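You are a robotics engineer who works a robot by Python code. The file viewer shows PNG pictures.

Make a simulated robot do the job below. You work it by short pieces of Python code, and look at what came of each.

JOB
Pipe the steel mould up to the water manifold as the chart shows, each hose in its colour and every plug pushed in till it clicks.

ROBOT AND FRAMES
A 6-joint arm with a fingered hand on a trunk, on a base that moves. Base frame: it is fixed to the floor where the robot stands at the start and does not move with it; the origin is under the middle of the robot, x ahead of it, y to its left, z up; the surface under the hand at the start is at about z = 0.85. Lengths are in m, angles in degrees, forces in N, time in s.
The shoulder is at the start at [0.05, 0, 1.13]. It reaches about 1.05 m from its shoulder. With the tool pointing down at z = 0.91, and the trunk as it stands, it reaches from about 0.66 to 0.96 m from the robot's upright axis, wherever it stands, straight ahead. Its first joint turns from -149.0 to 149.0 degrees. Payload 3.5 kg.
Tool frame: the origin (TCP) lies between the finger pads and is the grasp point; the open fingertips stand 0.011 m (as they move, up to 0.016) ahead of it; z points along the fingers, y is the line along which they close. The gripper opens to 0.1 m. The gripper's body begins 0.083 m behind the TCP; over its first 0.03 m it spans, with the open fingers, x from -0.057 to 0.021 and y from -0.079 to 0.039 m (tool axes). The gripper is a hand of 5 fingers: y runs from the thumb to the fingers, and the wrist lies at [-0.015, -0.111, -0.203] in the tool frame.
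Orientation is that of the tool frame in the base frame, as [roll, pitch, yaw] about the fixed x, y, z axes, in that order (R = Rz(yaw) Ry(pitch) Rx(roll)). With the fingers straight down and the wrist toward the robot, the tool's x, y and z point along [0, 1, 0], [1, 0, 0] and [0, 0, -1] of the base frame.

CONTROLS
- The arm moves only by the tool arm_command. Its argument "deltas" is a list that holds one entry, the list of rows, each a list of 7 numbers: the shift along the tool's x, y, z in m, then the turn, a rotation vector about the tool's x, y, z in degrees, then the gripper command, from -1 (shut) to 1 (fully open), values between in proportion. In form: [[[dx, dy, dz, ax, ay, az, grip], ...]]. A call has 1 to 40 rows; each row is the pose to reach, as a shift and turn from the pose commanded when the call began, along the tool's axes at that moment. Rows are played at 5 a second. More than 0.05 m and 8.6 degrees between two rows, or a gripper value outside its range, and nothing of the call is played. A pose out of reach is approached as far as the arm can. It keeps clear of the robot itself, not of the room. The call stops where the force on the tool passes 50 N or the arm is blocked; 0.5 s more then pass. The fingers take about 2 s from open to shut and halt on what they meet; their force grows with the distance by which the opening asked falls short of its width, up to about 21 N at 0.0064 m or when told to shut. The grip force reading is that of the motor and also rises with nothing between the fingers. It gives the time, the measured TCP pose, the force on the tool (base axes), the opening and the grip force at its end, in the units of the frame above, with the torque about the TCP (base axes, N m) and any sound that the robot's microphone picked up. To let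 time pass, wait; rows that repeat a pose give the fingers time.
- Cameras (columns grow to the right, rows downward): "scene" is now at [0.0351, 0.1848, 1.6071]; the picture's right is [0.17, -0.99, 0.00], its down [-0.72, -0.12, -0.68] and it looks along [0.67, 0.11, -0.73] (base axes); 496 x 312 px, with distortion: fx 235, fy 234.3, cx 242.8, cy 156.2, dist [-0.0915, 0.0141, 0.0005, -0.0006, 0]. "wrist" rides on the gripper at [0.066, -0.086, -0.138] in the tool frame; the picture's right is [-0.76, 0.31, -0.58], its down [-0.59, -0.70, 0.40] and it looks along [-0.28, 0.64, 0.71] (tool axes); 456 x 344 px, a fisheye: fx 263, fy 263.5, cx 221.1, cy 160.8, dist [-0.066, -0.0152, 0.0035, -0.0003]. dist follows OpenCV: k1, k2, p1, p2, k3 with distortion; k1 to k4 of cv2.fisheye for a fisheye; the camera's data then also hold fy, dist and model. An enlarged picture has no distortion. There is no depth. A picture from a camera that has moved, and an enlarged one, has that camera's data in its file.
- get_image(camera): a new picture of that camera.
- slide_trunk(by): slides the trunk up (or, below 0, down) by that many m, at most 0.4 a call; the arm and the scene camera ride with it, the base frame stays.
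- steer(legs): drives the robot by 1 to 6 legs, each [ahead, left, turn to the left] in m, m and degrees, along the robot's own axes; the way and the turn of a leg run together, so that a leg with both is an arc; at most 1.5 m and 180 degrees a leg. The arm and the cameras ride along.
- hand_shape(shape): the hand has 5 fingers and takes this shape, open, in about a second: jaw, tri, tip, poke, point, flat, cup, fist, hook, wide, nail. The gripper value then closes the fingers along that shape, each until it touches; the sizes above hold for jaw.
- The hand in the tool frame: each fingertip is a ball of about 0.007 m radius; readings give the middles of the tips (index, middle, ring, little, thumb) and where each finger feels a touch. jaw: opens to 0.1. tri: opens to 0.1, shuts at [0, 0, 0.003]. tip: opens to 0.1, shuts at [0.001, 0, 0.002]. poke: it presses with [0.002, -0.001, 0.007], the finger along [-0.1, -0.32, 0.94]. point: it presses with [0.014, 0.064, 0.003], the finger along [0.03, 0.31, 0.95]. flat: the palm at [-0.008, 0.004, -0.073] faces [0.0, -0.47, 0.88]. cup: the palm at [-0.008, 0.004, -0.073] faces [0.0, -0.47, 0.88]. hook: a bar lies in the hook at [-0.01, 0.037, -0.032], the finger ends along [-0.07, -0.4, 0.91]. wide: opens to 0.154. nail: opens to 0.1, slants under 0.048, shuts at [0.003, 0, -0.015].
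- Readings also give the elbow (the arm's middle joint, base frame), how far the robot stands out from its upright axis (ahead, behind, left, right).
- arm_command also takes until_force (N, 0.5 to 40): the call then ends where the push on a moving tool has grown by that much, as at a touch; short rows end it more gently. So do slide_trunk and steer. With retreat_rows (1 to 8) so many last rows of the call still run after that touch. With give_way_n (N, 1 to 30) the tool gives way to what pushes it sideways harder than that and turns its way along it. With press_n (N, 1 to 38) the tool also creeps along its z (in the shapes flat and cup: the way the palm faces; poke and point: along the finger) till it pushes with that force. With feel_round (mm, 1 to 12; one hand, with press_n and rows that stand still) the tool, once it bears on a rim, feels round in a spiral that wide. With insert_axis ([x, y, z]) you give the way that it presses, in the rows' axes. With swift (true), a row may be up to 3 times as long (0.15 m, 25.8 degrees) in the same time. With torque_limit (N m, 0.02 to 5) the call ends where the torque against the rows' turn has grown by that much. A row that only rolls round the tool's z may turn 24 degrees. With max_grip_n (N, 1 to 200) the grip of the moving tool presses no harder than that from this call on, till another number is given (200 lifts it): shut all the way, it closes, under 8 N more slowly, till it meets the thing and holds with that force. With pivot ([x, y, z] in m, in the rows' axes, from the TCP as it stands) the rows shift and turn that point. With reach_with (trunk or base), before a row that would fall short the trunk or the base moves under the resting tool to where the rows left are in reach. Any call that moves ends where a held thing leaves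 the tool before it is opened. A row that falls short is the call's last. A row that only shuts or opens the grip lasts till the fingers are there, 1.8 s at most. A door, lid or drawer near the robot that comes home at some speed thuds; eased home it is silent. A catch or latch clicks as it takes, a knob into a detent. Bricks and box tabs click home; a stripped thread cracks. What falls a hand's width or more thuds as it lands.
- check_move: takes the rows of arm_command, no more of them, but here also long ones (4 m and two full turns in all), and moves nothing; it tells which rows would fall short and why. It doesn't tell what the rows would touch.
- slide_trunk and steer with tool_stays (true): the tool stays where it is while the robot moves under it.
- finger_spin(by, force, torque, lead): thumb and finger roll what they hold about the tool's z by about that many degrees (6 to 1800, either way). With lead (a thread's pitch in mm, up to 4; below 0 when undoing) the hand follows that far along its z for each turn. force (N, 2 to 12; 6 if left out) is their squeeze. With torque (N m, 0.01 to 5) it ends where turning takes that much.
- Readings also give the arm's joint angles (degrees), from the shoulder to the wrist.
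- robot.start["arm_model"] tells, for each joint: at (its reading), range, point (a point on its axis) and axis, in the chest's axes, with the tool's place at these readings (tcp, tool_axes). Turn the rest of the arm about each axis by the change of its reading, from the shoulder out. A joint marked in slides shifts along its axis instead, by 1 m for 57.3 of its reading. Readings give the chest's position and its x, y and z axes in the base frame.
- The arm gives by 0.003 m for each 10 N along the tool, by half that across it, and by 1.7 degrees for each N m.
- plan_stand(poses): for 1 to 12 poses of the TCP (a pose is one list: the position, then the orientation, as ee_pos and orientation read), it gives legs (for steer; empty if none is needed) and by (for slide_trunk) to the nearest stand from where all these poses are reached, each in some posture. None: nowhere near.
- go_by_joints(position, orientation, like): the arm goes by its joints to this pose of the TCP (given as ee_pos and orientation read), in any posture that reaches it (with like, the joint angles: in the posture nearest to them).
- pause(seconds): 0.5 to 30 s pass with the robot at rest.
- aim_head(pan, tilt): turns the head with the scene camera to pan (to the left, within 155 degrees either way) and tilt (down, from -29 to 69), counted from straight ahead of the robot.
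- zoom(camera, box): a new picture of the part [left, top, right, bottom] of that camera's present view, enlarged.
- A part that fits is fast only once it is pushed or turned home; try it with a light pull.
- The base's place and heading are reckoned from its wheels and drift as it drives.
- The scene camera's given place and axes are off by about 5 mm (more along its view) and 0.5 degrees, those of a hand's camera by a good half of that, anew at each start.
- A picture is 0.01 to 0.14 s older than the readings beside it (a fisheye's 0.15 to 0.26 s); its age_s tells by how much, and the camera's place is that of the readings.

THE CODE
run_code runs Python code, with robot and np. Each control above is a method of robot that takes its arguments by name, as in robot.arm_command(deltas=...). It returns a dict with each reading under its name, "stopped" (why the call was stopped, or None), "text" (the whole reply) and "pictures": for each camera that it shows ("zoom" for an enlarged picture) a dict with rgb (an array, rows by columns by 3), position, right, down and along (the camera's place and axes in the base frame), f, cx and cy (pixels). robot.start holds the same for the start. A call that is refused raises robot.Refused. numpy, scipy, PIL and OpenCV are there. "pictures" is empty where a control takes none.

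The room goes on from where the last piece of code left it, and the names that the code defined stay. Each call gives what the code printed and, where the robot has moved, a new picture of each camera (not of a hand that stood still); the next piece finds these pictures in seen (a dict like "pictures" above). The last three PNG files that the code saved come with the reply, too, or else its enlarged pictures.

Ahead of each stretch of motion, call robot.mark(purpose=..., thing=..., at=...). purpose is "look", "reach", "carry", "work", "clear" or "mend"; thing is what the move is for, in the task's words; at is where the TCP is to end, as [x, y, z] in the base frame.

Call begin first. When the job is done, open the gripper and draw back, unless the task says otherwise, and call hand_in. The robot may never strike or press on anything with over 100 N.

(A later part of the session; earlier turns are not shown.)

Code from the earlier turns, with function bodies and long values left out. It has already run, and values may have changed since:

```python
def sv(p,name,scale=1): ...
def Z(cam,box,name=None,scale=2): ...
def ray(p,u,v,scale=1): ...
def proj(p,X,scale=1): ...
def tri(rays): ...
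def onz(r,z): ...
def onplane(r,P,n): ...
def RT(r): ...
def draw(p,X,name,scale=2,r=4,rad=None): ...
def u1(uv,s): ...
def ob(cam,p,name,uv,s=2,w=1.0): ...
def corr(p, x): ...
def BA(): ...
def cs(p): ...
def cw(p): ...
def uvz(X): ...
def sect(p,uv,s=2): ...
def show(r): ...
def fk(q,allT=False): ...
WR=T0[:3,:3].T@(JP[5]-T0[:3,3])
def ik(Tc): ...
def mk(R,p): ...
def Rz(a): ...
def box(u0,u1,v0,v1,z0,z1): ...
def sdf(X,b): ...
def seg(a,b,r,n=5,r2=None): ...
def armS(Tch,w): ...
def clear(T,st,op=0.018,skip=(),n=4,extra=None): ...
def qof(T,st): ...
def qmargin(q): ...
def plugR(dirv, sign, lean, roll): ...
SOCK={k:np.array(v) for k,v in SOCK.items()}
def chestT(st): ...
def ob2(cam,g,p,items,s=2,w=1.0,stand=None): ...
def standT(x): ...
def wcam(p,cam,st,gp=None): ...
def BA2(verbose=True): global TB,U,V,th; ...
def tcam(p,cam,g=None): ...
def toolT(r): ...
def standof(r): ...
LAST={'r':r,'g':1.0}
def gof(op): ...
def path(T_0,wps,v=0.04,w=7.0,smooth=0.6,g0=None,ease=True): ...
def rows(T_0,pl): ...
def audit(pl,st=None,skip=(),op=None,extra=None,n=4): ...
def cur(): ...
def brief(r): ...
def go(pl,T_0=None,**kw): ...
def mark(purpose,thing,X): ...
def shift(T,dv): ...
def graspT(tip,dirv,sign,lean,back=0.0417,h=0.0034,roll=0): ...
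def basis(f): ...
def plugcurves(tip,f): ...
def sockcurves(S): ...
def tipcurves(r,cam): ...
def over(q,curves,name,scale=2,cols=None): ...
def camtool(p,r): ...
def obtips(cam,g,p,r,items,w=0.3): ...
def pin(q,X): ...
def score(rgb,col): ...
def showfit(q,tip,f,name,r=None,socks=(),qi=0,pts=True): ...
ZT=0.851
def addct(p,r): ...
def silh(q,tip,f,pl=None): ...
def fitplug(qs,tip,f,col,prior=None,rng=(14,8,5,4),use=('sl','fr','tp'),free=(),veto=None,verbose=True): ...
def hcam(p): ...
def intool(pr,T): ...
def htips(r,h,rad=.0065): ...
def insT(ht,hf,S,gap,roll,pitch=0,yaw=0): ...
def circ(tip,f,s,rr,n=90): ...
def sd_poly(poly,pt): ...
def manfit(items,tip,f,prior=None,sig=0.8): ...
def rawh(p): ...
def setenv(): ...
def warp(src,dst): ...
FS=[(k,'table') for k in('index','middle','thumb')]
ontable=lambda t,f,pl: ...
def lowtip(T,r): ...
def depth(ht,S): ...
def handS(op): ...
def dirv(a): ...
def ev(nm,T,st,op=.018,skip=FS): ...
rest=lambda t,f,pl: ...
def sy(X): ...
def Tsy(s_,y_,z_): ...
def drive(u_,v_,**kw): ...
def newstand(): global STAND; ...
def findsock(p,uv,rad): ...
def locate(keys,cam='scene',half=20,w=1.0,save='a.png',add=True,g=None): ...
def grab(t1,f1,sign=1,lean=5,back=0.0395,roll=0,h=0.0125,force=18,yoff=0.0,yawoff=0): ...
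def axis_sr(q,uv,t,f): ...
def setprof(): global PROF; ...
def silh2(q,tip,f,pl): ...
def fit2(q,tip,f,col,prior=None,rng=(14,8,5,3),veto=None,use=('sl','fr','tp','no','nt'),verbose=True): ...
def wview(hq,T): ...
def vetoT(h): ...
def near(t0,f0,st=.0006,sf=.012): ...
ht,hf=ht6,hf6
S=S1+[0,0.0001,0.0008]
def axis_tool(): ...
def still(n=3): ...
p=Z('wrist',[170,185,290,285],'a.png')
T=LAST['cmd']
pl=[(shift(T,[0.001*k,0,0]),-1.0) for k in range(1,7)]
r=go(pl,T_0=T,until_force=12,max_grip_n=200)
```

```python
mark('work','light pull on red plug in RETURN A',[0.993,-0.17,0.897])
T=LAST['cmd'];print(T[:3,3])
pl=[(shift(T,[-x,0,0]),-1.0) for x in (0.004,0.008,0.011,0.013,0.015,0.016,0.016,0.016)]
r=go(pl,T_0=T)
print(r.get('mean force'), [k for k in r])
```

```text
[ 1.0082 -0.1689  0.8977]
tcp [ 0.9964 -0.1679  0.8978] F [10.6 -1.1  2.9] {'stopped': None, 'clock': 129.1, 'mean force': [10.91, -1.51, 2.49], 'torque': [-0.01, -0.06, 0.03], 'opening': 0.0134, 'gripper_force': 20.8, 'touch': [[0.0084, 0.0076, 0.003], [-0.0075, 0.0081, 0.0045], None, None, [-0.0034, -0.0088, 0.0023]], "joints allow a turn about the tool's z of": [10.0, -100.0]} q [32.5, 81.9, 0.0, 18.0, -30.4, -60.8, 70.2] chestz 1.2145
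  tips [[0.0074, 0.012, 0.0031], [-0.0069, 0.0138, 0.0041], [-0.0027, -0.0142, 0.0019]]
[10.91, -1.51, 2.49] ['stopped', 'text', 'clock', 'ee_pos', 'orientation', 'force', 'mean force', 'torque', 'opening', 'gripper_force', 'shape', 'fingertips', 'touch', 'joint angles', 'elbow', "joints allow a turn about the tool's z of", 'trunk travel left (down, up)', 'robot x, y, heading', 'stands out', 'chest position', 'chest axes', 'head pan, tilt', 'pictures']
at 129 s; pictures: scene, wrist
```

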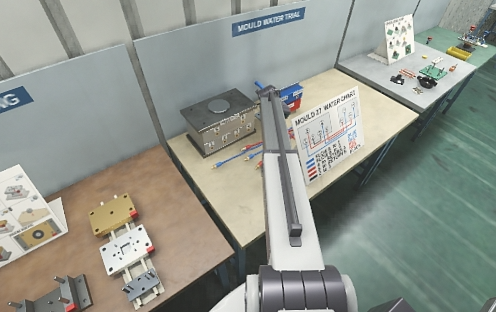

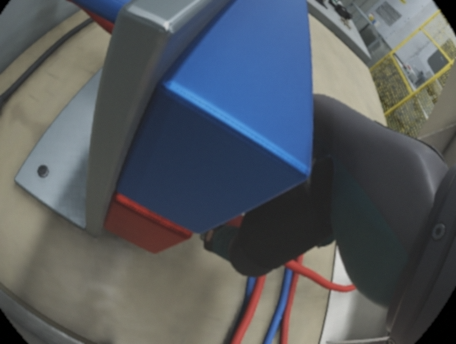

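```python
pA=Z('scene',[185,115,305,195],'a.png')
pB=Z('scene',[200,138,270,182],'b.png')
```

```text
at 129 s; pictures: a.png, b.png
```

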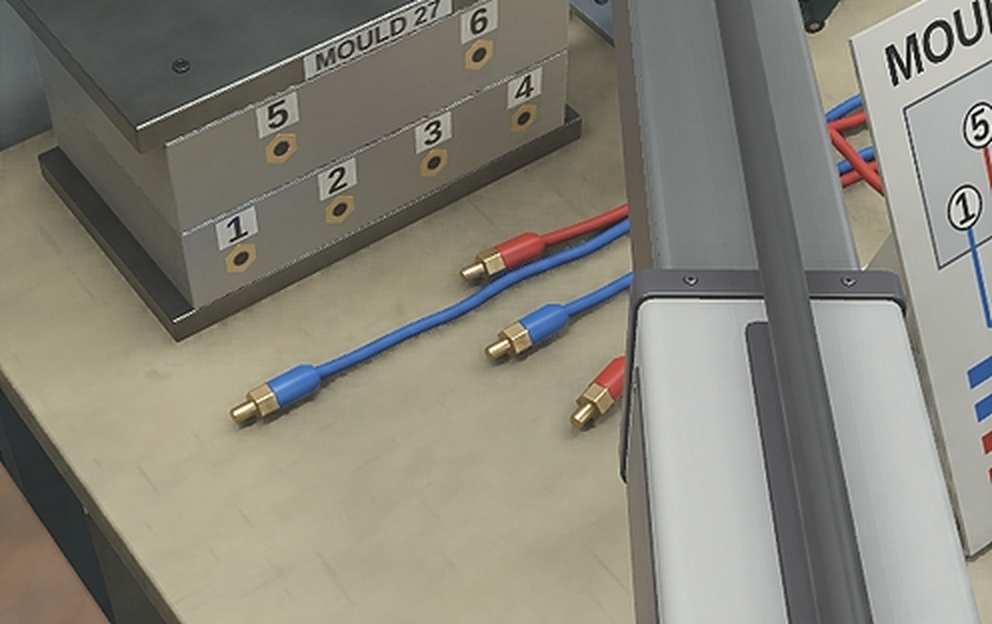

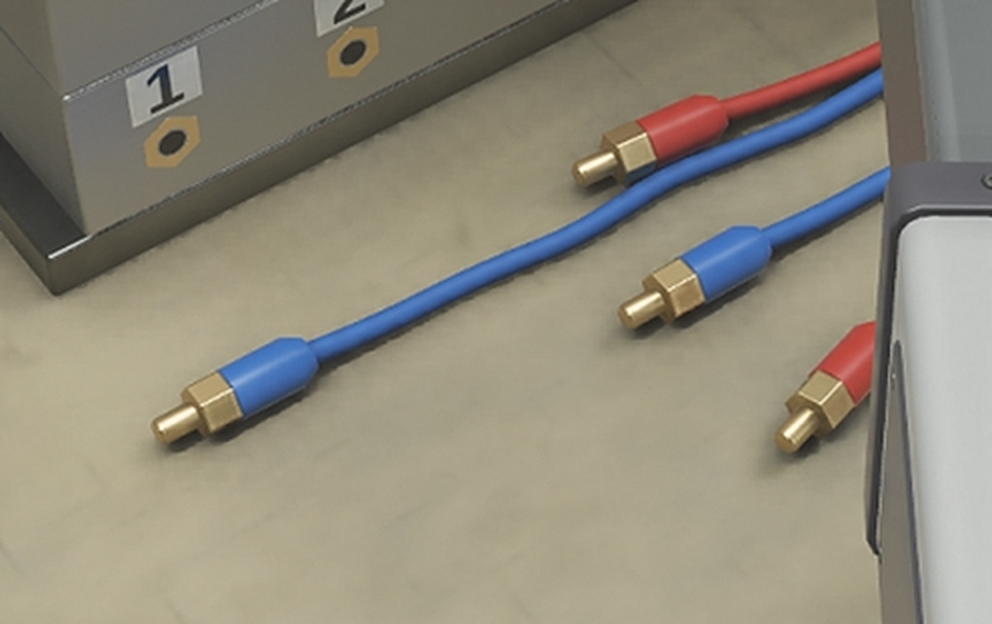

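```python
T=LAST['cmd'].copy();Tn=shift(T,[0.005,0,0])
W1=shift(Tn,[-0.005,0,0.03]);W2=shift(Tn,[-0.012,0,0.08]);W3=shift(Tn,[-0.03,0,0.17])
pl=[(Tn,-1.0),(Tn,gof(0.034))]+path(Tn,[(W1,gof(0.034),0.02),(W2,gof(0.034),0.035),(W3,gof(0.034))],g0=gof(0.034))
audit(pl,n=8)
for k in range(0,len(pl),2): print(k,pl[k][0][:3,3],clear(pl[k][0],standof(LAST['r']),op=0.034,n=3))
```

```text
10 rows; clear [(0.0087, 0, ('index', 'man')), (0.0095, 0, ('thumb', 'man')), (0.0117, 0, ('palm', 'man')), (0.014, 0, ('fore', 'man')), (0.0265, 0, ('middle', 'man')), (0.0273, 0, ('cam', 'mould')), (0.0292, 4, ('boom', 'chart')), (0.0533, 5, ('ring', 'man'))]
 qmin [ 33.  82.   0.  16. -30. -71.  62.] qmax [ 34.  94.   0.  18. -27. -61.  70.] maxstep [0. 3. 0. 0. 1. 2. 2.]
0 [ 0.9972 -0.1689  0.8977] [(0.0093, 'index', 'man'), (0.0095, 'thumb', 'man'), (0.0117, 'palm', 'man')]
2 [ 0.9965 -0.1689  0.902 ] [(0.01, 'index', 'man'), (0.0102, 'thumb', 'man'), (0.0131, 'palm', 'man')]
4 [ 0.9909 -0.1689  0.9375] [(0.0156, 'index', 'man'), (0.0158, 'thumb', 'man'), (0.0275, 'palm', 'man')]
6 [ 0.9808 -0.1689  0.9991] [(0.0257, 'index', 'man'), (0.0286, 'thumb', 'man'), (0.0435, 'middle', 'man')]
8 [ 0.9689 -0.1689  1.0591] [(0.0602, 'index', 'man'), (0.0628, 'thumb', 'man'), (0.0719, 'middle', 'man')]
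at 129 s; pictures: none, as the robot has not moved
```

```python
mark('clear','red hose at RETURN A',W3[:3,3])
r=go(pl,T_0=T,max_grip_n=18)
pA=Z('scene',[185,85,335,195],'a.png')
```

```text
tcp [ 0.9644 -0.1686  1.0657] F [ 0.2 -0.9  1.2] {'stopped': None, 'clock': 132.4, 'torque': [0.02, 0.03, 0.0], 'opening': 0.0355, 'gripper_force': 0.1, "joints allow a turn about the tool's z of": [20.0, -110.0]} q [33.9, 94.2, 0.0, 16.4, -27.3, -71.3, 62.4] chestz 1.2144
  tips [[0.0085, 0.0246, 0.0038], [-0.0083, 0.0242, 0.003], [-0.0003, -0.0256, 0.0036]]
at 132 s; pictures: scene, wrist, a.png
```

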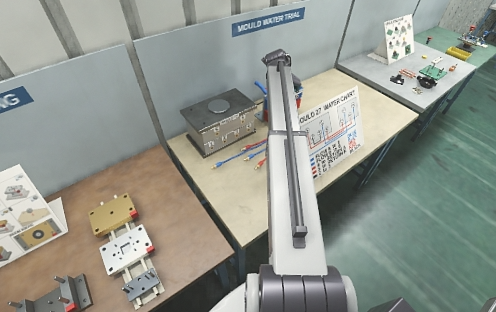

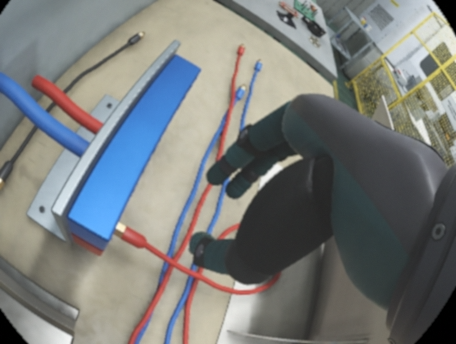

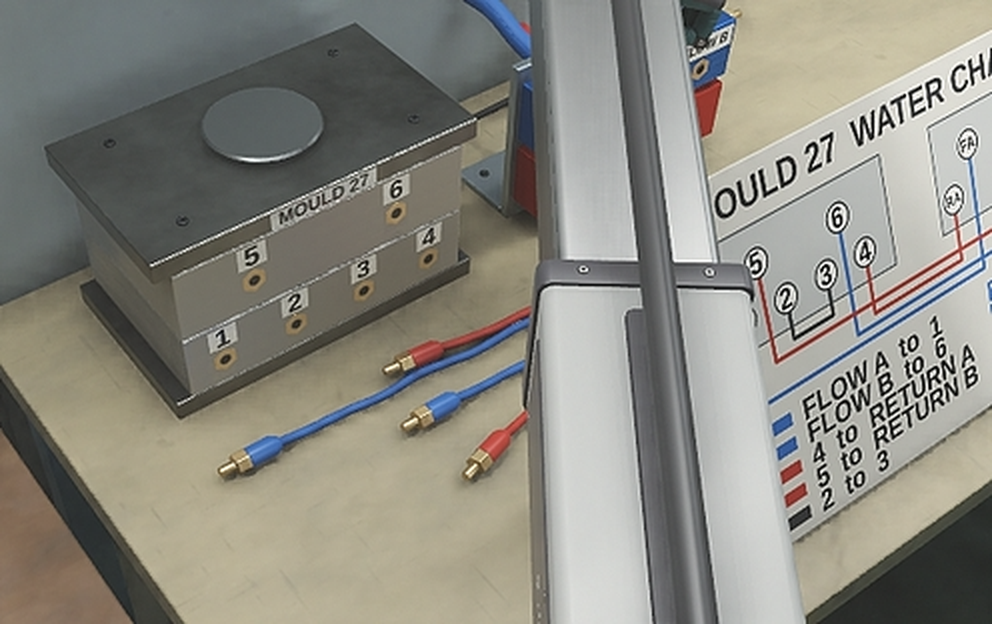

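```python
pA=Z('wrist',[90,195,170,275],'a.png')
pB=Z('wrist',[110,170,310,344],'b.png')
pC=Z('wrist',[170,30,300,160],'c.png')
```

```text
at 132 s; pictures: a.png, b.png, c.png
```

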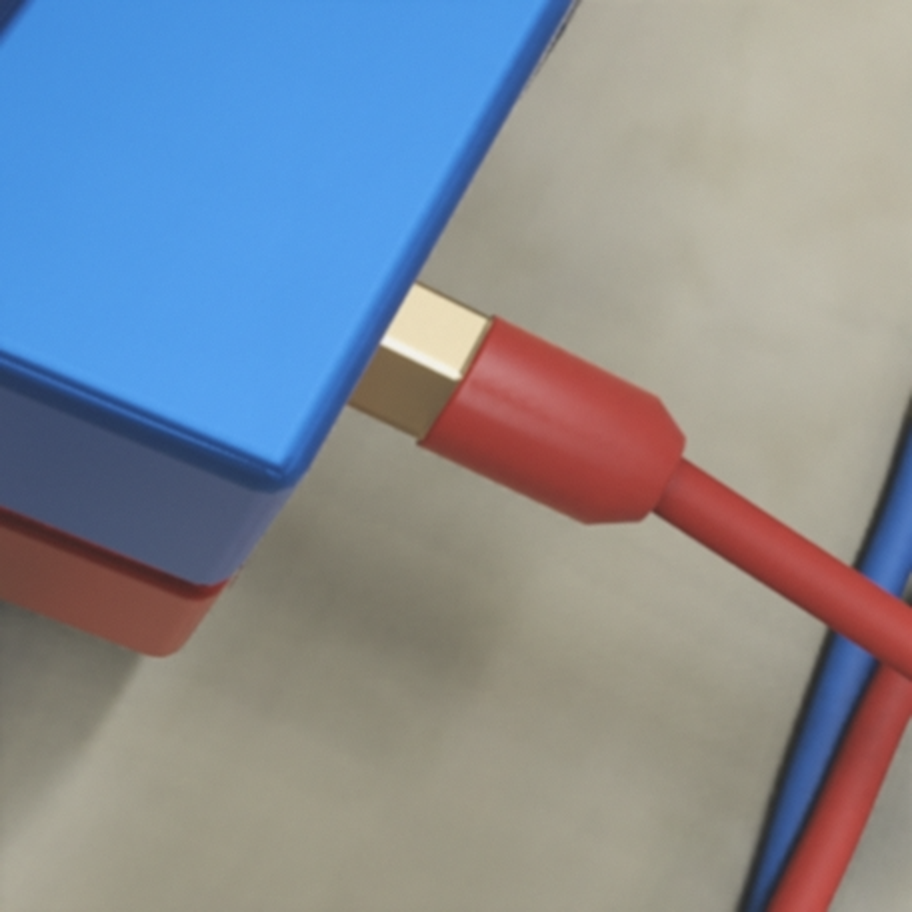

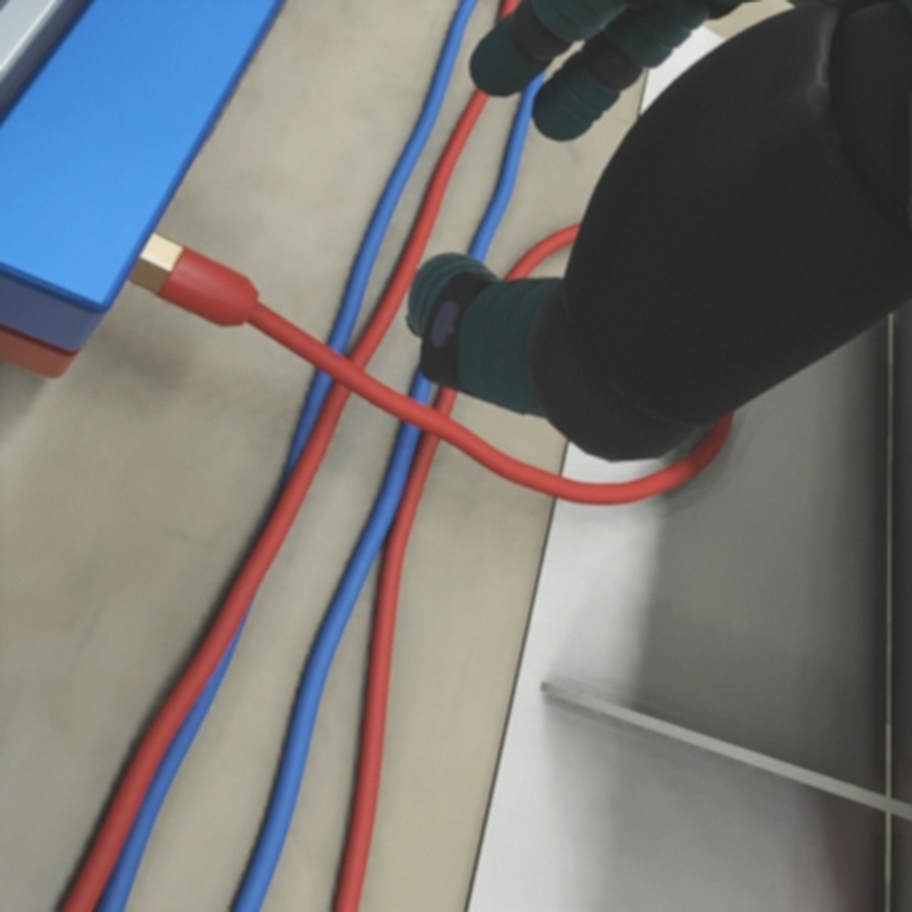

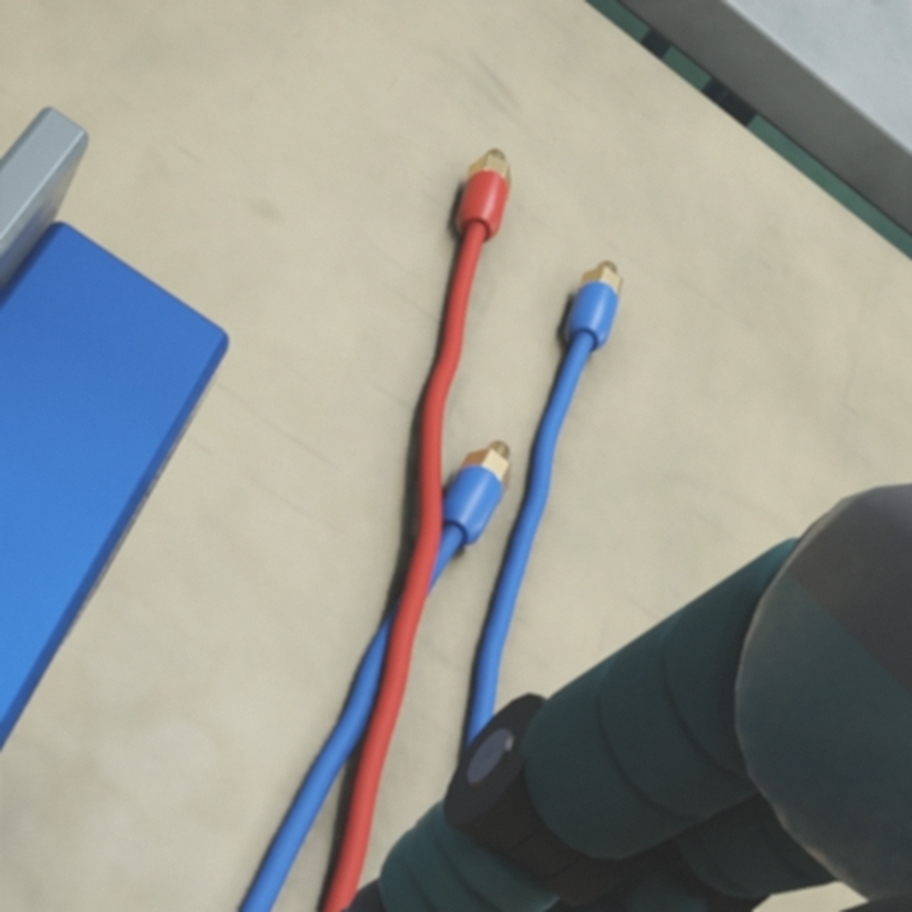

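```python
# seated plug as seen by wrist camera (calibration check)
qa=tcam(pA,'w')
ts,fs=fit2(qa,SOCK['RA']+[0.0135,0,0],[1,0,0],'red',prior=lambda t,f,pl:[(t[2]-0.8953)/0.0002,f[2]/0.005],use=('sl','fr','tp'))
showfit(qa,ts,fs,'c.png')
p=Z('scene',[236,146,276,180],'a.png');q=tcam(p,'s')
```

```text
edges 63 rms 0.3 prior [-0.1  0.3] tip [ 1.0313 -0.1688  0.8953] dir [ 0.9993 -0.0385  0.0014] ctr [ 0.9933 -0.1674  0.8952]
at 132 s; pictures: c.png, a.png
```

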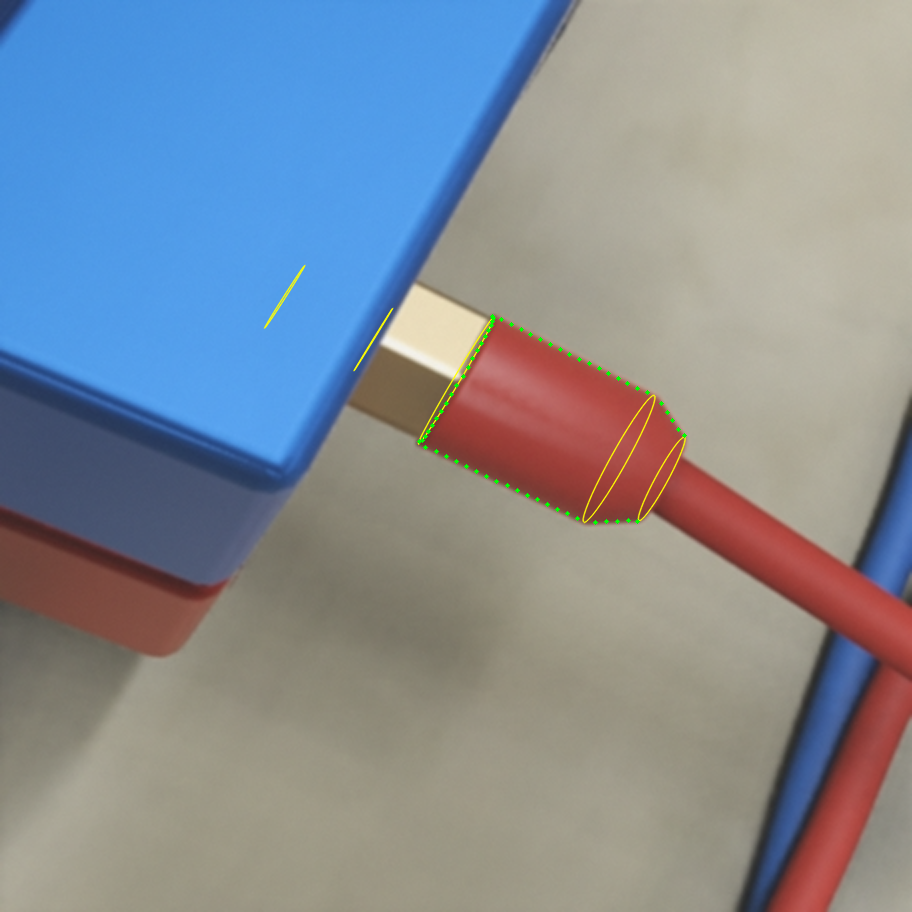

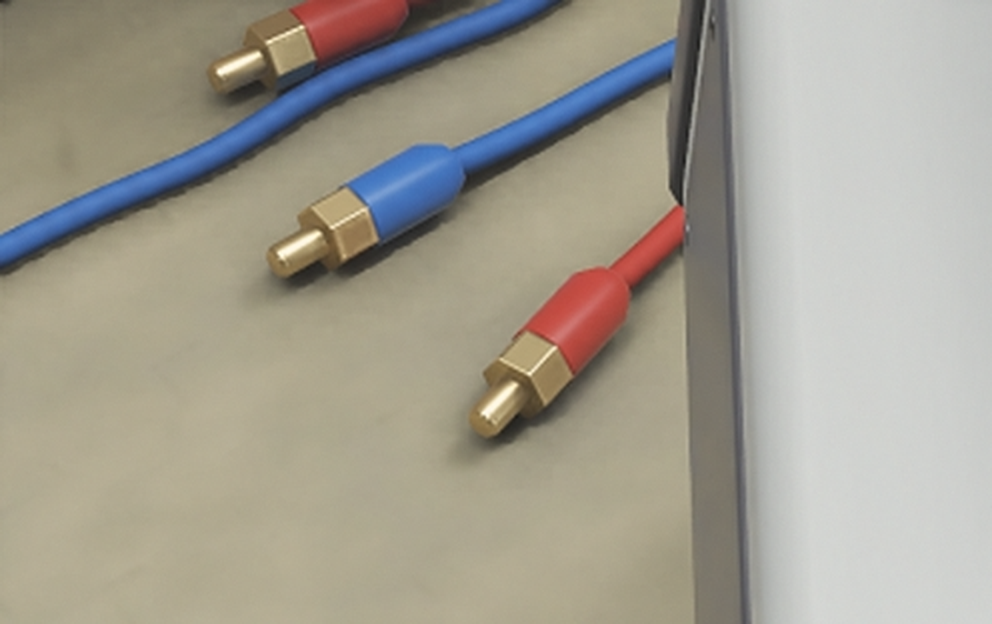

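```python
a=onz(ray(q,483,425,2),ZT+.0095);b=onz(ray(q,615,280,2),ZT+.0095);f0=(a-b)/np.linalg.norm(a-b);print(a,b,f0)
t1,f1=fit2(q,a,f0,'red',prior=rest,rng=(10,6,4,3))
showfit(q,t1,f1,'a.png')
print(np.degrees(np.arctan2(f1[1],f1[0])))
st=standof(LAST['r']);print(st)
G=graspT(t1,f1,1,5,back=0,h=0);G[:3,3]=t1-f1*.038;G[2,3]=ZT+.013
ev('grasp',G,st,op=.032);ev('hover',shift(G,[0,0,.05]),st,op=.032)
for rl_ in (10,15,20,25,30,35):
    I=insT(ht,hf,SOCK['4']+[-.002,0,0],-0.019,rl_);ev('ins%d'%rl_,I,st);print('        ',clear(I,st,n=6,skip=FS))
```

```text
[0.8264 0.1093 0.8605] [0.8434 0.0543 0.8605] [-0.295   0.9555 -0.    ]
edges 94 rms 1.15 prior [-0.2  0.2] tip [0.8267 0.1092 0.8597] dir [-0.2897  0.9568 -0.0258] ctr [0.8377 0.0728 0.8607]
106.84639224595499
(np.float64(0.29029908704630203), np.float64(0.41397277756742257), np.float64(-4.33737819159278), np.float64(1.2144))
    grasp [ 41.  75.   6.  38. -65. -74.] m 30.1 [(-0.0403, 'wrist', 'chart'), (-0.0084, 'fore', 'chart')]
    hover [ 41.  80.   5.  37. -69. -70.] m 27.0 [(-0.0234, 'wrist', 'chart'), (-0.0159, 'fore', 'chart')]
    ins10 [ 23.  82.  14. -25. -69.  76.] m 26.1 [(0.0043, 'cam', 'ring'), (0.0081, 'thumb', 'mould')]
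         [(0.0043, 'cam', 'ring'), (0.0081, 'thumb', 'mould'), (0.0084, 'index', 'mould'), (0.0087, 'palm', 'mould'), (0.0103, 'fore', 'mould'), (0.0156, 'cam', 'mould')]
    ins15 [ 25.  83.  14. -20. -71.  73.] m 23.7 [(0.0081, 'thumb', 'mould'), (0.0084, 'index', 'mould')]
         [(0.0081, 'thumb', 'mould'), (0.0084, 'index', 'mould'), (0.0087, 'palm', 'mould'), (0.0103, 'fore', 'mould'), (0.0113, 'cam', 'ring'), (0.0192, 'cam', 'mould')]
    ins20 [ 26.  83.  15. -15. -73.  70.] m 21.1 [(0.0081, 'thumb', 'mould'), (0.0084, 'index', 'mould')]
         [(0.0081, 'thumb', 'mould'), (0.0084, 'index', 'mould'), (0.0087, 'palm', 'mould'), (0.0103, 'fore', 'mould'), (0.0216, 'cam', 'mould'), (0.0222, 'cam', 'ring')]
    ins25 [ 27.  83.  15. -10. -75.  68.] m 18.2 [(0.0081, 'thumb', 'mould'), (0.0084, 'index', 'mould')]
         [(0.0081, 'thumb', 'mould'), (0.0084, 'index', 'mould'), (0.0087, 'palm', 'mould'), (0.0103, 'fore', 'mould'), (0.0227, 'cam', 'mould'), (0.0263, 'middle', 'mould')]
    ins30 [ 29.  83.  16.  -5. -78.  66.] m 15.1 [(0.0081, 'thumb', 'mould'), (0.0084, 'index', 'mould')]
         [(0.0081, 'thumb', 'mould'), (0.0084, 'index', 'mould'), (0.0087, 'palm', 'mould'), (0.0103, 'fore', 'mould'), (0.0226, 'cam', 'mould'), (0.0263, 'middle', 'mould')]
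    ins35 [ 30.  83.  17.  -1. -81.  64.] m 11.9 [(0.0081, 'thumb', 'mould'), (0.0084, 'index', 'mould')]
         [(0.0081, 'thumb', 'mould'), (0.0084, 'index', 'mould'), (0.0087, 'palm', 'mould'), (0.0103, 'fore', 'mould'), (0.0212, 'cam', 'mould'), (0.0263, 'middle', 'mould')]
at 132 s; pictures: a.png
```

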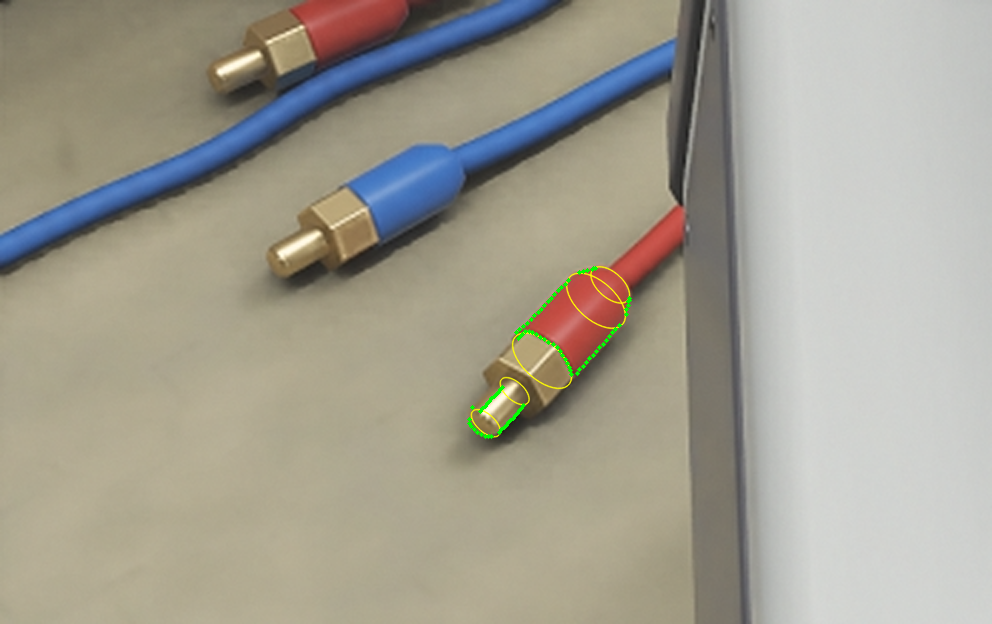

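```python
print(WR,FS)
for lean in (5,0,-3,-6):
  for yo in (0,-8,-15):
    for ro in (0,6):
        G=graspT(t1,Rz(yo)@(f1*[1,1,0]),1,lean,back=0,h=0,roll=ro);G[:3,3]=t1-f1*.038;G[2,3]=ZT+.013
        print(lean,yo,ro,(G[:3,:3]@WR+G[:3,3]),clear(G,st,op=.032,n=2,skip=FS),clear(shift(G,[0,0,.05]),st,op=.032,n=1,skip=FS))
```

```text
[-0.015  -0.1112 -0.203 ] [('index', 'table'), ('middle', 'table'), ('thumb', 'table')]
5 0 0 [0.7407 0.0093 1.0649] [(-0.0403, 'wrist', 'chart'), (-0.0084, 'fore', 'chart')] [(-0.0234, 'wrist', 'chart')]
5 0 6 [0.7614 0.0156 1.0754] [(-0.0353, 'wrist', 'chart'), (0.0029, 'fore', 'chart')] [(-0.029, 'wrist', 'chart')]
5 -8 0 [0.7328 0.0234 1.0649] [(-0.0246, 'wrist', 'chart'), (-0.0018, 'fore', 'chart')] [(-0.0096, 'wrist', 'chart')]
5 -8 6 [0.7542 0.0267 1.0754] [(-0.0241, 'wrist', 'chart'), (0.0061, 'fore', 'chart')] [(-0.0163, 'wrist', 'chart')]
5 -15 0 [0.7276 0.0366 1.0649] [(-0.0107, 'wrist', 'chart'), (0.0067, 'fore', 'chart')] [(0.0028, 'wrist', 'chart')]
5 -15 6 [0.7492 0.0373 1.0754] [(-0.0134, 'wrist', 'chart'), (0.0112, 'fore', 'chart')] [(-0.0051, 'wrist', 'chart')]
0 0 0 [0.7356 0.0262 1.067 ] [(-0.0225, 'wrist', 'chart'), (0.0017, 'fore', 'chart')] [(-0.0088, 'wrist', 'chart')]
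0 0 6 [0.7565 0.0325 1.0775] [(-0.0184, 'wrist', 'chart'), (0.0115, 'fore', 'chart')] [(-0.0119, 'wrist', 'chart')]
0 -8 0 [0.7301 0.0408 1.067 ] [(-0.0071, 'wrist', 'chart'), (0.0112, 'fore', 'chart')] [(0.0052, 'wrist', 'chart')]
0 -8 6 [0.7517 0.0442 1.0775] [(-0.0066, 'wrist', 'chart'), (0.0177, 'fore', 'chart')] [(0.0003, 'wrist', 'chart')]
0 -15 0 [0.727  0.0542 1.067 ] [(0.0064, 'wrist', 'chart'), (0.021, 'fore', 'chart')] [(0.0174, 'wrist', 'chart')]
0 -15 6 [0.7488 0.0549 1.0775] [(0.0043, 'wrist', 'chart'), (0.0245, 'fore', 'chart')] [(0.011, 'wrist', 'chart')]
-3 0 0 [0.7325 0.0364 1.0675] [(-0.012, 'wrist', 'chart'), (0.0089, 'fore', 'chart')] [(0.0006, 'wrist', 'chart')]
-3 0 6 [0.7534 0.0427 1.078 ] [(-0.0081, 'wrist', 'chart'), (0.0179, 'fore', 'chart')] [(-0.0016, 'wrist', 'chart')]
-3 -8 0 [0.7285 0.0514 1.0675] [(0.0034, 'wrist', 'chart'), (0.0196, 'fore', 'chart')] [(0.0145, 'wrist', 'chart')]
-3 -8 6 [0.7501 0.0547 1.078 ] [(0.0041, 'wrist', 'chart'), (0.0255, 'fore', 'chart')] [(0.0105, 'wrist', 'chart')]
-3 -15 0 [0.7267 0.0648 1.0675] [(0.0168, 'wrist', 'chart'), (0.0298, 'fore', 'chart')] [(0.0266, 'wrist', 'chart')]
-3 -15 6 [0.7485 0.0655 1.078 ] [(0.015, 'wrist', 'chart'), (0.0329, 'fore', 'chart')] [(0.0209, 'wrist', 'chart')]
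-6 0 0 [0.7294 0.0466 1.0675] [(-0.0014, 'wrist', 'chart'), (0.0167, 'fore', 'chart')] [(0.0102, 'wrist', 'chart')]
-6 0 6 [0.7504 0.0529 1.078 ] [(0.0022, 'wrist', 'chart'), (0.025, 'fore', 'chart')] [(0.0087, 'wrist', 'chart')]
-6 -8 0 [0.7268 0.0619 1.0675] [(0.0139, 'wrist', 'chart'), (0.0282, 'fore', 'chart')] [(0.024, 'wrist', 'chart')]
-6 -8 6 [0.7484 0.0653 1.078 ] [(0.0147, 'wrist', 'chart'), (0.0335, 'fore', 'chart')] [(0.0207, 'wrist', 'chart')]
-6 -15 0 [0.7263 0.0755 1.0675] [(0.0271, 'wrist', 'chart'), (0.0386, 'fore', 'chart')] [(0.036, 'wrist', 'chart')]
-6 -15 6 [0.7482 0.0762 1.078 ] [(0.0256, 'wrist', 'chart'), (0.0409, 'ring', 'table')] [(0.0309, 'wrist', 'chart')]
at 132 s; pictures: none, as the robot has not moved
```

```python
def GT(t,f,lean=5,yo=0,back=.038,h=.013,roll=0,sign=1):
    G=graspT(t,Rz(yo)@(f*[1,1,0]),sign,lean,back=0,h=0,roll=roll);G[:3,3]=t-f*back;G[2,3]=ZT+h;return G
G1=GT(t1,f1,-5,-12)
H1=shift(G1,[0,0.004,0.045]);W1=shift(GT(t1,f1,-3,-30),[0.02,0.01,0.16])
g=gof(0.034)
pl=path(cur(),[(W1,g),(H1,g,0.03)],v=0.045,w=8)
audit(pl,n=5);ev('G1',G1,st,op=.034)
```

```text
17 rows; clear [(0.03, 16, ('wrist', 'chart')), (0.0336, 8, ('palm', 'chart')), (0.0347, 16, ('fore', 'chart')), (0.0475, 16, ('thumb', 'table')), (0.0477, 16, ('index', 'table'))]
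 qmin [ 33.  79.   0.   2. -27. -70. -61.] qmax [ 37.  94.   0.  16.  29. -52.  61.] maxstep [1. 3. 0. 2. 5. 3. 9.]
    G1 [ 37.  74.   3.  31. -48. -64.] m 16.3 [(0.018, 'wrist', 'chart'), (0.0312, 'fore', 'chart')]
at 132 s; pictures: none, as the robot has not moved
```

```python
mark('reach','free plug of the red hose from RETURN A',G1[:3,3])
r=go(pl)
p=Z('wrist',[130,130,290,290]);q=tcam(p,'w')
t2,f2=fit2(q,t1,f1,'red',prior=rest,rng=(16,10,5,3));showfit(q,t2,f2,'a.png',r=r)
print(t2-t1,np.degrees(np.arctan2(f2[1],f2[0])))
```

```text
tcp [0.8428 0.081  0.9112] F [-0.9 -0.2 -0.5] {'stopped': None, 'clock': 136.4, 'torque': [0.0, -0.03, -0.03], 'opening': 0.0355, 'gripper_force': 0.0, "joints allow a turn about the tool's z of": [200.0, -130.0]} q [36.3, 78.9, 0.0, 2.6, 28.8, -51.6, -59.6] chestz 1.2144
  tips [[0.0085, 0.0246, 0.0038], [-0.0083, 0.0242, 0.003], [-0.0003, -0.0256, 0.0036]]
edges 84 rms 1.53 prior [-11.   -0.4] tip [0.8286 0.1085 0.8537] dir [-0.2838  0.9568 -0.0625] ctr [0.8394 0.0722 0.8561]
[ 0.002  -0.0006 -0.006 ] 106.52239752883725
at 136 s; pictures: scene, wrist, a.png
```

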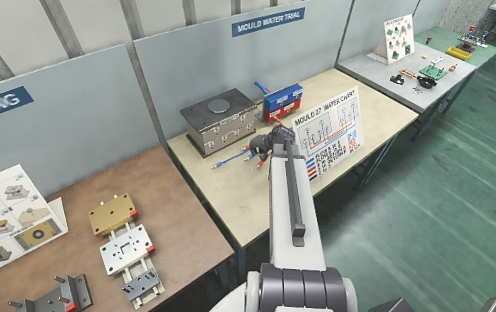

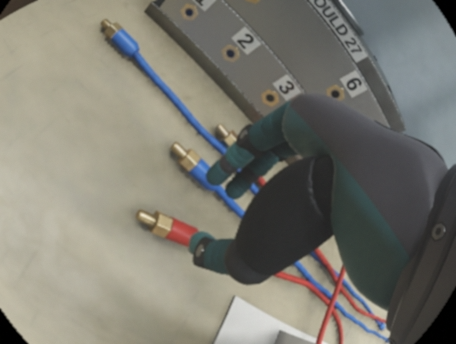

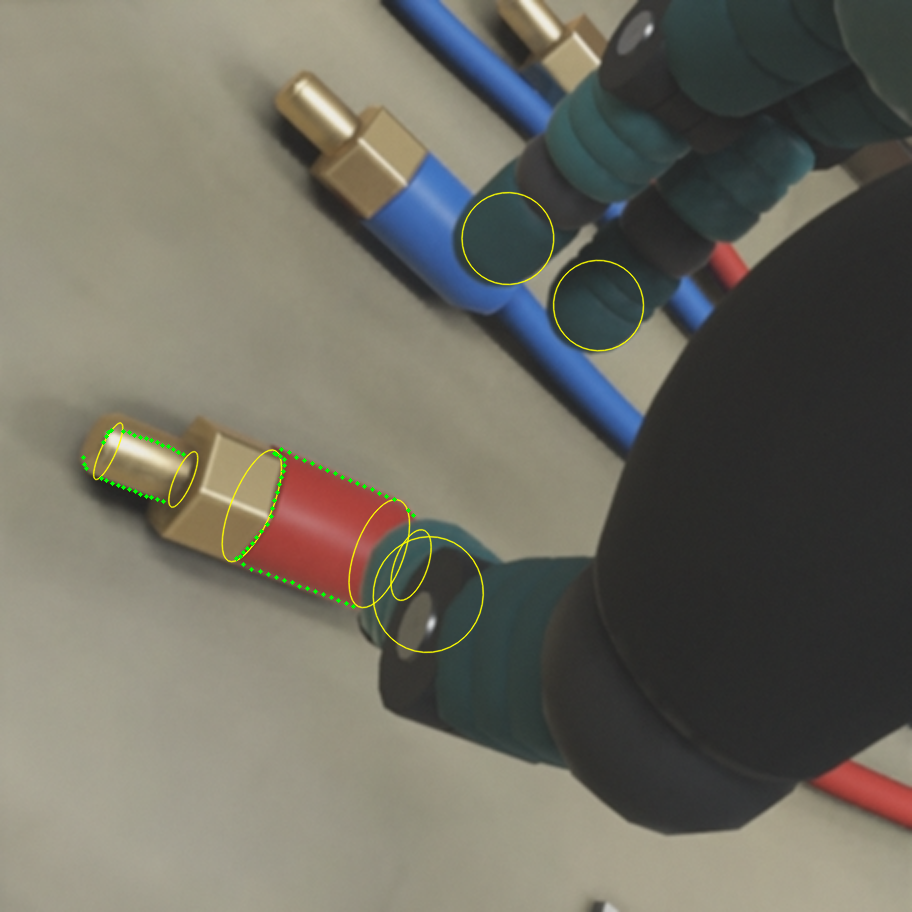

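```python
rest2=lambda t,f,pl: np.array([((t-f*.016)[2]-ZT-.0092)/.0001,(f[2]+.03)/.02])
t2,f2=fit2(q,t1,f1,'red',prior=rest2,rng=(16,10,5,3),use=('sl','fr'))
print(t2-t1,np.degrees(np.arctan2(f2[1],f2[0])))
G1=GT(t2,f2,-5,-12)
def closeon(G,force=18,nst=2):
    g=LAST['g']
    pl=path(cur(),[(shift(G,[0,0,0.008]),g,0.016),(G,g,0.008)])
    pl+=[(G,-1.0)]*(1+nst);audit(pl,skip=FS,n=3)
    return go(pl,max_grip_n=force)
if np.linalg.norm(t2-t1)<0.005: r=closeon(G1,force=12)
```

```text
edges 49 rms 0.65 prior [-0.2  2.6] tip [0.8263 0.111  0.8605] dir [-0.2942  0.9555  0.0211] ctr [0.8374 0.0747 0.8597]
[-0.0004  0.0018  0.0008] 107.11394763305826
9 rows; clear [(0.0194, 5, ('wrist', 'chart')), (0.0325, 3, ('fore', 'chart')), (0.0423, 5, ('ring', 'table'))]
 qmin [ 36.  74.   0.   3.  29. -51. -64.] qmax [ 37.  79.   0.   3.  31. -48. -60.] maxstep [0. 1. 0. 0. 1. 1. 1.]
tcp [0.8364 0.0712 0.8634] F [-0.2 -0.6 -0.1] {'stopped': None, 'clock': 139.5, 'mean force': [0.06, 0.03, 0.75], 'torque': [-0.01, -0.01, 0.02], 'opening': 0.0181, 'gripper_force': 9.2, 'touch': [[0.0081, 0.0067, 0.0026], None, None, None, [0.0016, -0.0134, 0.0059]], "joints allow a turn about the tool's z of": [200.0, -130.0]} q [37.4, 74.1, 0.0, 3.5, 31.4, -48.7, -64.1] chestz 1.2144
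  tips [[0.009, 0.0128, 0.0034], [-0.0087, 0.0172, 0.0037], [-0.0001, -0.0175, 0.0029]]
at 140 s; pictures: scene, wrist
```

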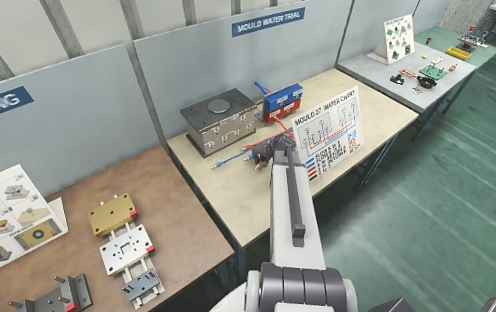

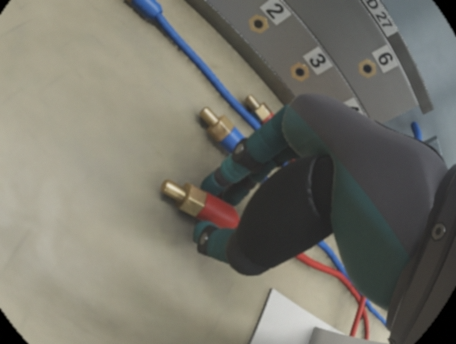

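```python
fd=dirv(90);cN=np.array([0.836,0.130,0.860]);
G2=GT(cN+fd*.038,fd,-5,0)
mark('carry','free red plug, away from the chart',G2[:3,3])
T=cur()
pl=path(T,[(shift(T,[0,0.012,0.007]),-1.0,0.012),(shift(G2,[0,-0.012,0.007]),-1.0,0.02),(shift(G2,[0,0,0.0003]),-1.0,0.012)])
audit(pl,skip=FS)
r=go(pl)
p=Z('wrist',[150,150,250,250]);q=tcam(p,'w')
T=cur();t3,f3=fit2(q,cN+fd*.038,dirv(100),'red',prior=rest2,rng=(24,16,10,5,3),use=('sl','fr'));showfit(q,t3,f3,'a.png',r=r)
```

```text
7 rows; clear [(0.0182, 0, ('wrist', 'chart')), (0.031, 0, ('fore', 'chart')), (0.0426, 6, ('ring', 'table')), (0.0561, 6, ('little', 'table'))]
 qmin [ 31.  73.   0.   1.  26. -49. -64.] qmax [ 37.  74.   0.   3.  31. -42. -52.] maxstep [2. 1. 0. 1. 2. 2. 4.]
tcp [0.8366 0.131  0.8646] F [-0.1 -0.3 -0.5] {'stopped': None, 'clock': 141.6, 'torque': [0.01, -0.01, 0.0], 'opening': 0.0149, 'gripper_force': 12.1, 'touch': [[0.008, 0.0078, 0.0038], [-0.0099, 0.0109, 0.0047], None, None, [0.0019, -0.0088, 0.0018]], "joints allow a turn about the tool's z of": [10.0, -140.0]} q [31.5, 72.8, 0.0, 1.0, 26.8, -42.4, -52.8] chestz 1.2144
  tips [[0.009, 0.0128, 0.0034], [-0.0089, 0.0165, 0.0031], [-0.0001, -0.0138, 0.0033]]
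edges 31 rms 0.81 prior [ 0.  -0.3] tip [0.8322 0.1691 0.8596] dir [-0.1383  0.9898 -0.0353] ctr [0.8375 0.1315 0.861 ]
at 142 s; pictures: scene, wrist, a.png
```

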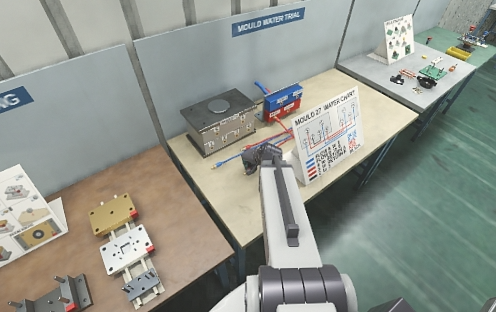

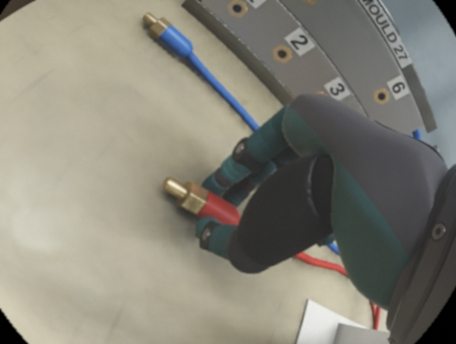

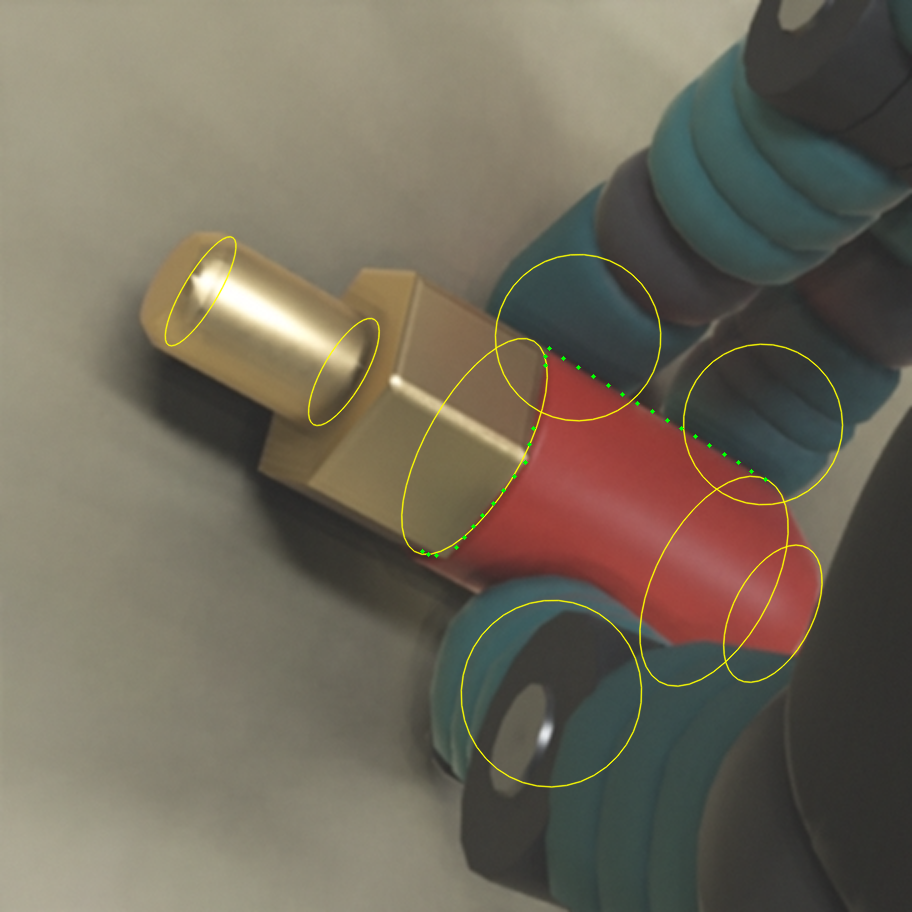

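```python
G3=GT(t3,f3,5,0,back=.0375)
mark('reach','free red plug, grip for socket 4',G3[:3,3])
T=cur();g=gof(0.03)
pl=[(T,g)]+path(T,[(shift(G3,[0,0,0.0005]),g)],w=6,g0=g)
audit(pl,skip=FS)
r=go(pl)
p=Z('wrist',[150,150,250,250]);q=tcam(p,'w')
t4,f4=fit2(q,t3,f3,'red',prior=rest2,rng=(24,16,10,5,3),use=('sl','fr'));showfit(q,t4,f4,'a.png',r=r)
T=cur();print('in tool',T[:3,:3].T@(t4-f4*.038-T[:3,3]),T[:3,:3].T@f4)
```

```text
6 rows; clear [(0.0346, 5, ('wrist', 'chart')), (0.0379, 5, ('ring', 'table')), (0.0491, 5, ('little', 'table')), (0.0566, 5, ('fore', 'chart'))]
 qmin [ 32.  73.   0.   1.  27. -56. -62.] qmax [ 35.  74.   0.   3.  37. -42. -53.] maxstep [1. 0. 0. 1. 3. 4. 3.]
tcp [0.838  0.1323 0.8636] F [-0.2  0.2  0.7] {'stopped': None, 'clock': 144.1, 'torque': [-0.03, 0.02, 0.0], 'opening': 0.0307, 'gripper_force': 0.2, "joints allow a turn about the tool's z of": [190.0, -120.0]} q [35.3, 73.7, 0.0, 3.0, 36.4, -55.5, -62.0] chestz 1.2144
  tips [[0.0084, 0.0219, 0.0043], [-0.0088, 0.0217, 0.0038], [-0.0002, -0.0225, 0.0027]]
edges 50 rms 0.81 prior [0.3 0.8] tip [0.8297 0.1665 0.86  ] dir [-0.2082  0.978  -0.0134] ctr [0.8376 0.1293 0.8605]
in tool [-0.0031 -0.0009  0.0028] [ 0.9926 -0.0712  0.0985]
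at 144 s; pictures: scene, wrist, a.png
```

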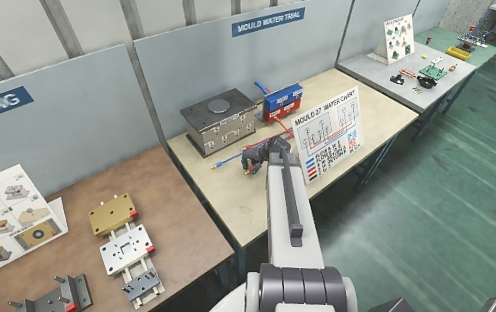

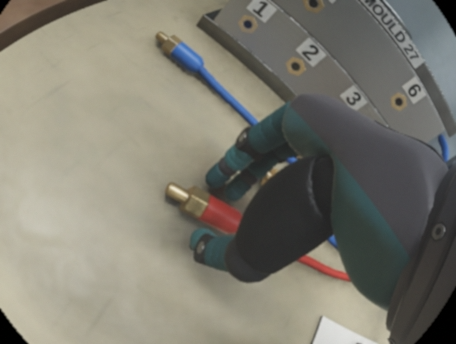

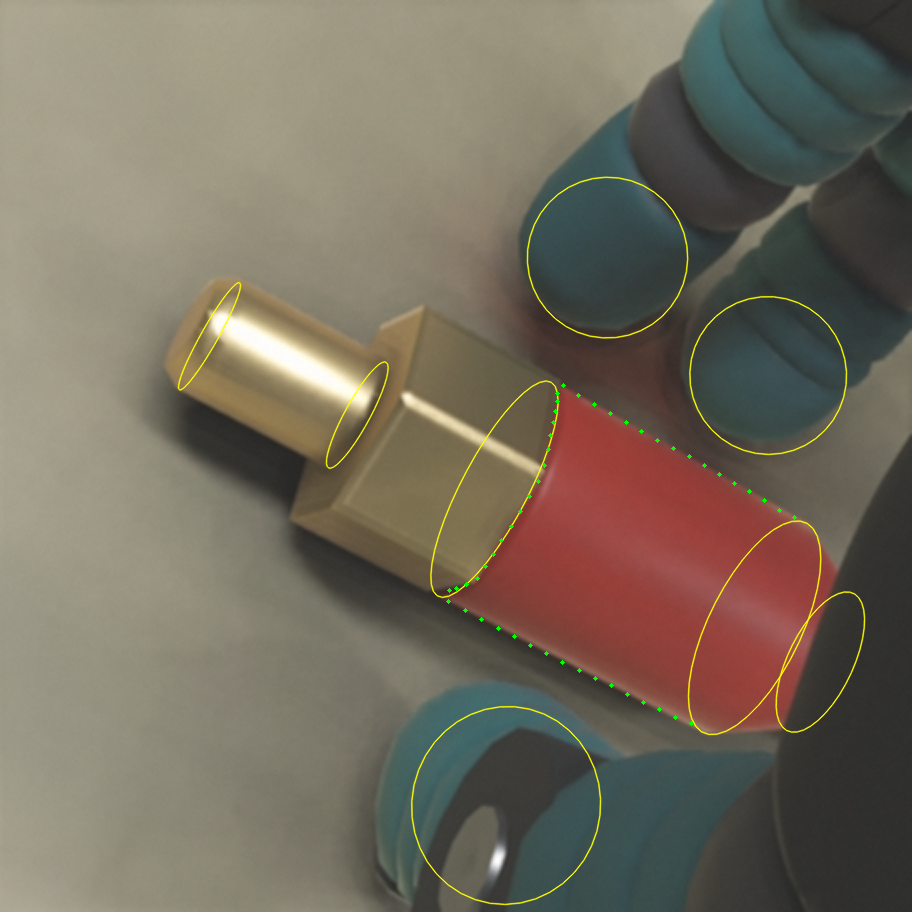

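```python
G4=GT(t4,f4,5,-3,back=.0378)
pl=[(G4,LAST['g']),(G4,-1.0),(G4,-1.0),(G4,-1.0)]
r=go(pl,max_grip_n=18)
ht0=np.array([0.0378,-0.002,0.0066]);hf0=np.array([.993,-.05,.1]);hf0/=np.linalg.norm(hf0)
I=insT(ht0,hf0,SOCK['4'],0.035,22)
T=cur()
Wm=mk(plugR(dirv(45),1,5,10),[0.875,0.085,0.925])
pl=path(T,[(shift(T,[0,0,0.025]),-1.0,0.015),(Wm,-1.0),(shift(I,[0,0,0.0]),-1.0)],v=0.03,w=7)
audit(pl,skip=FS,n=6)
```

```text
tcp [0.8359 0.129  0.8653] F [ 0.3 -0.6  4.3] {'stopped': None, 'clock': 146.4, 'mean force': [0.02, -0.23, 0.85], 'torque': [0.01, 0.02, 0.01], 'opening': 0.0122, 'gripper_force': 17.7, 'touch': [[0.008, 0.008, 0.0047], [-0.0078, 0.0089, 0.0038], None, None, [0.0001, -0.0097, 0.0042]], "joints allow a turn about the tool's z of": [190.0, -110.0]} q [35.7, 73.9, 0.0, 3.2, 36.7, -56.5, -63.2] chestz 1.2138
  tips [[0.0076, 0.0125, 0.003], [-0.0078, 0.0125, 0.0047], [0.0, -0.0139, 0.0032]]
19 rows; clear [(0.0294, 18, ('cam', 'mould')), (0.031, 0, ('wrist', 'chart')), (0.0424, 0, ('ring', 'table')), (0.0515, 18, ('cam', 'ring')), (0.0519, 1, ('fore', 'chart')), (0.0536, 0, ('little', 'table'))]
 qmin [ 28.  74.   0.   3. -12. -72. -63.] qmax [ 36.  83.   0.  12.  37. -51.  65.] maxstep [ 1.  1.  0.  1.  5.  3. 10.]
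at 146 s; pictures: scene, wrist
```

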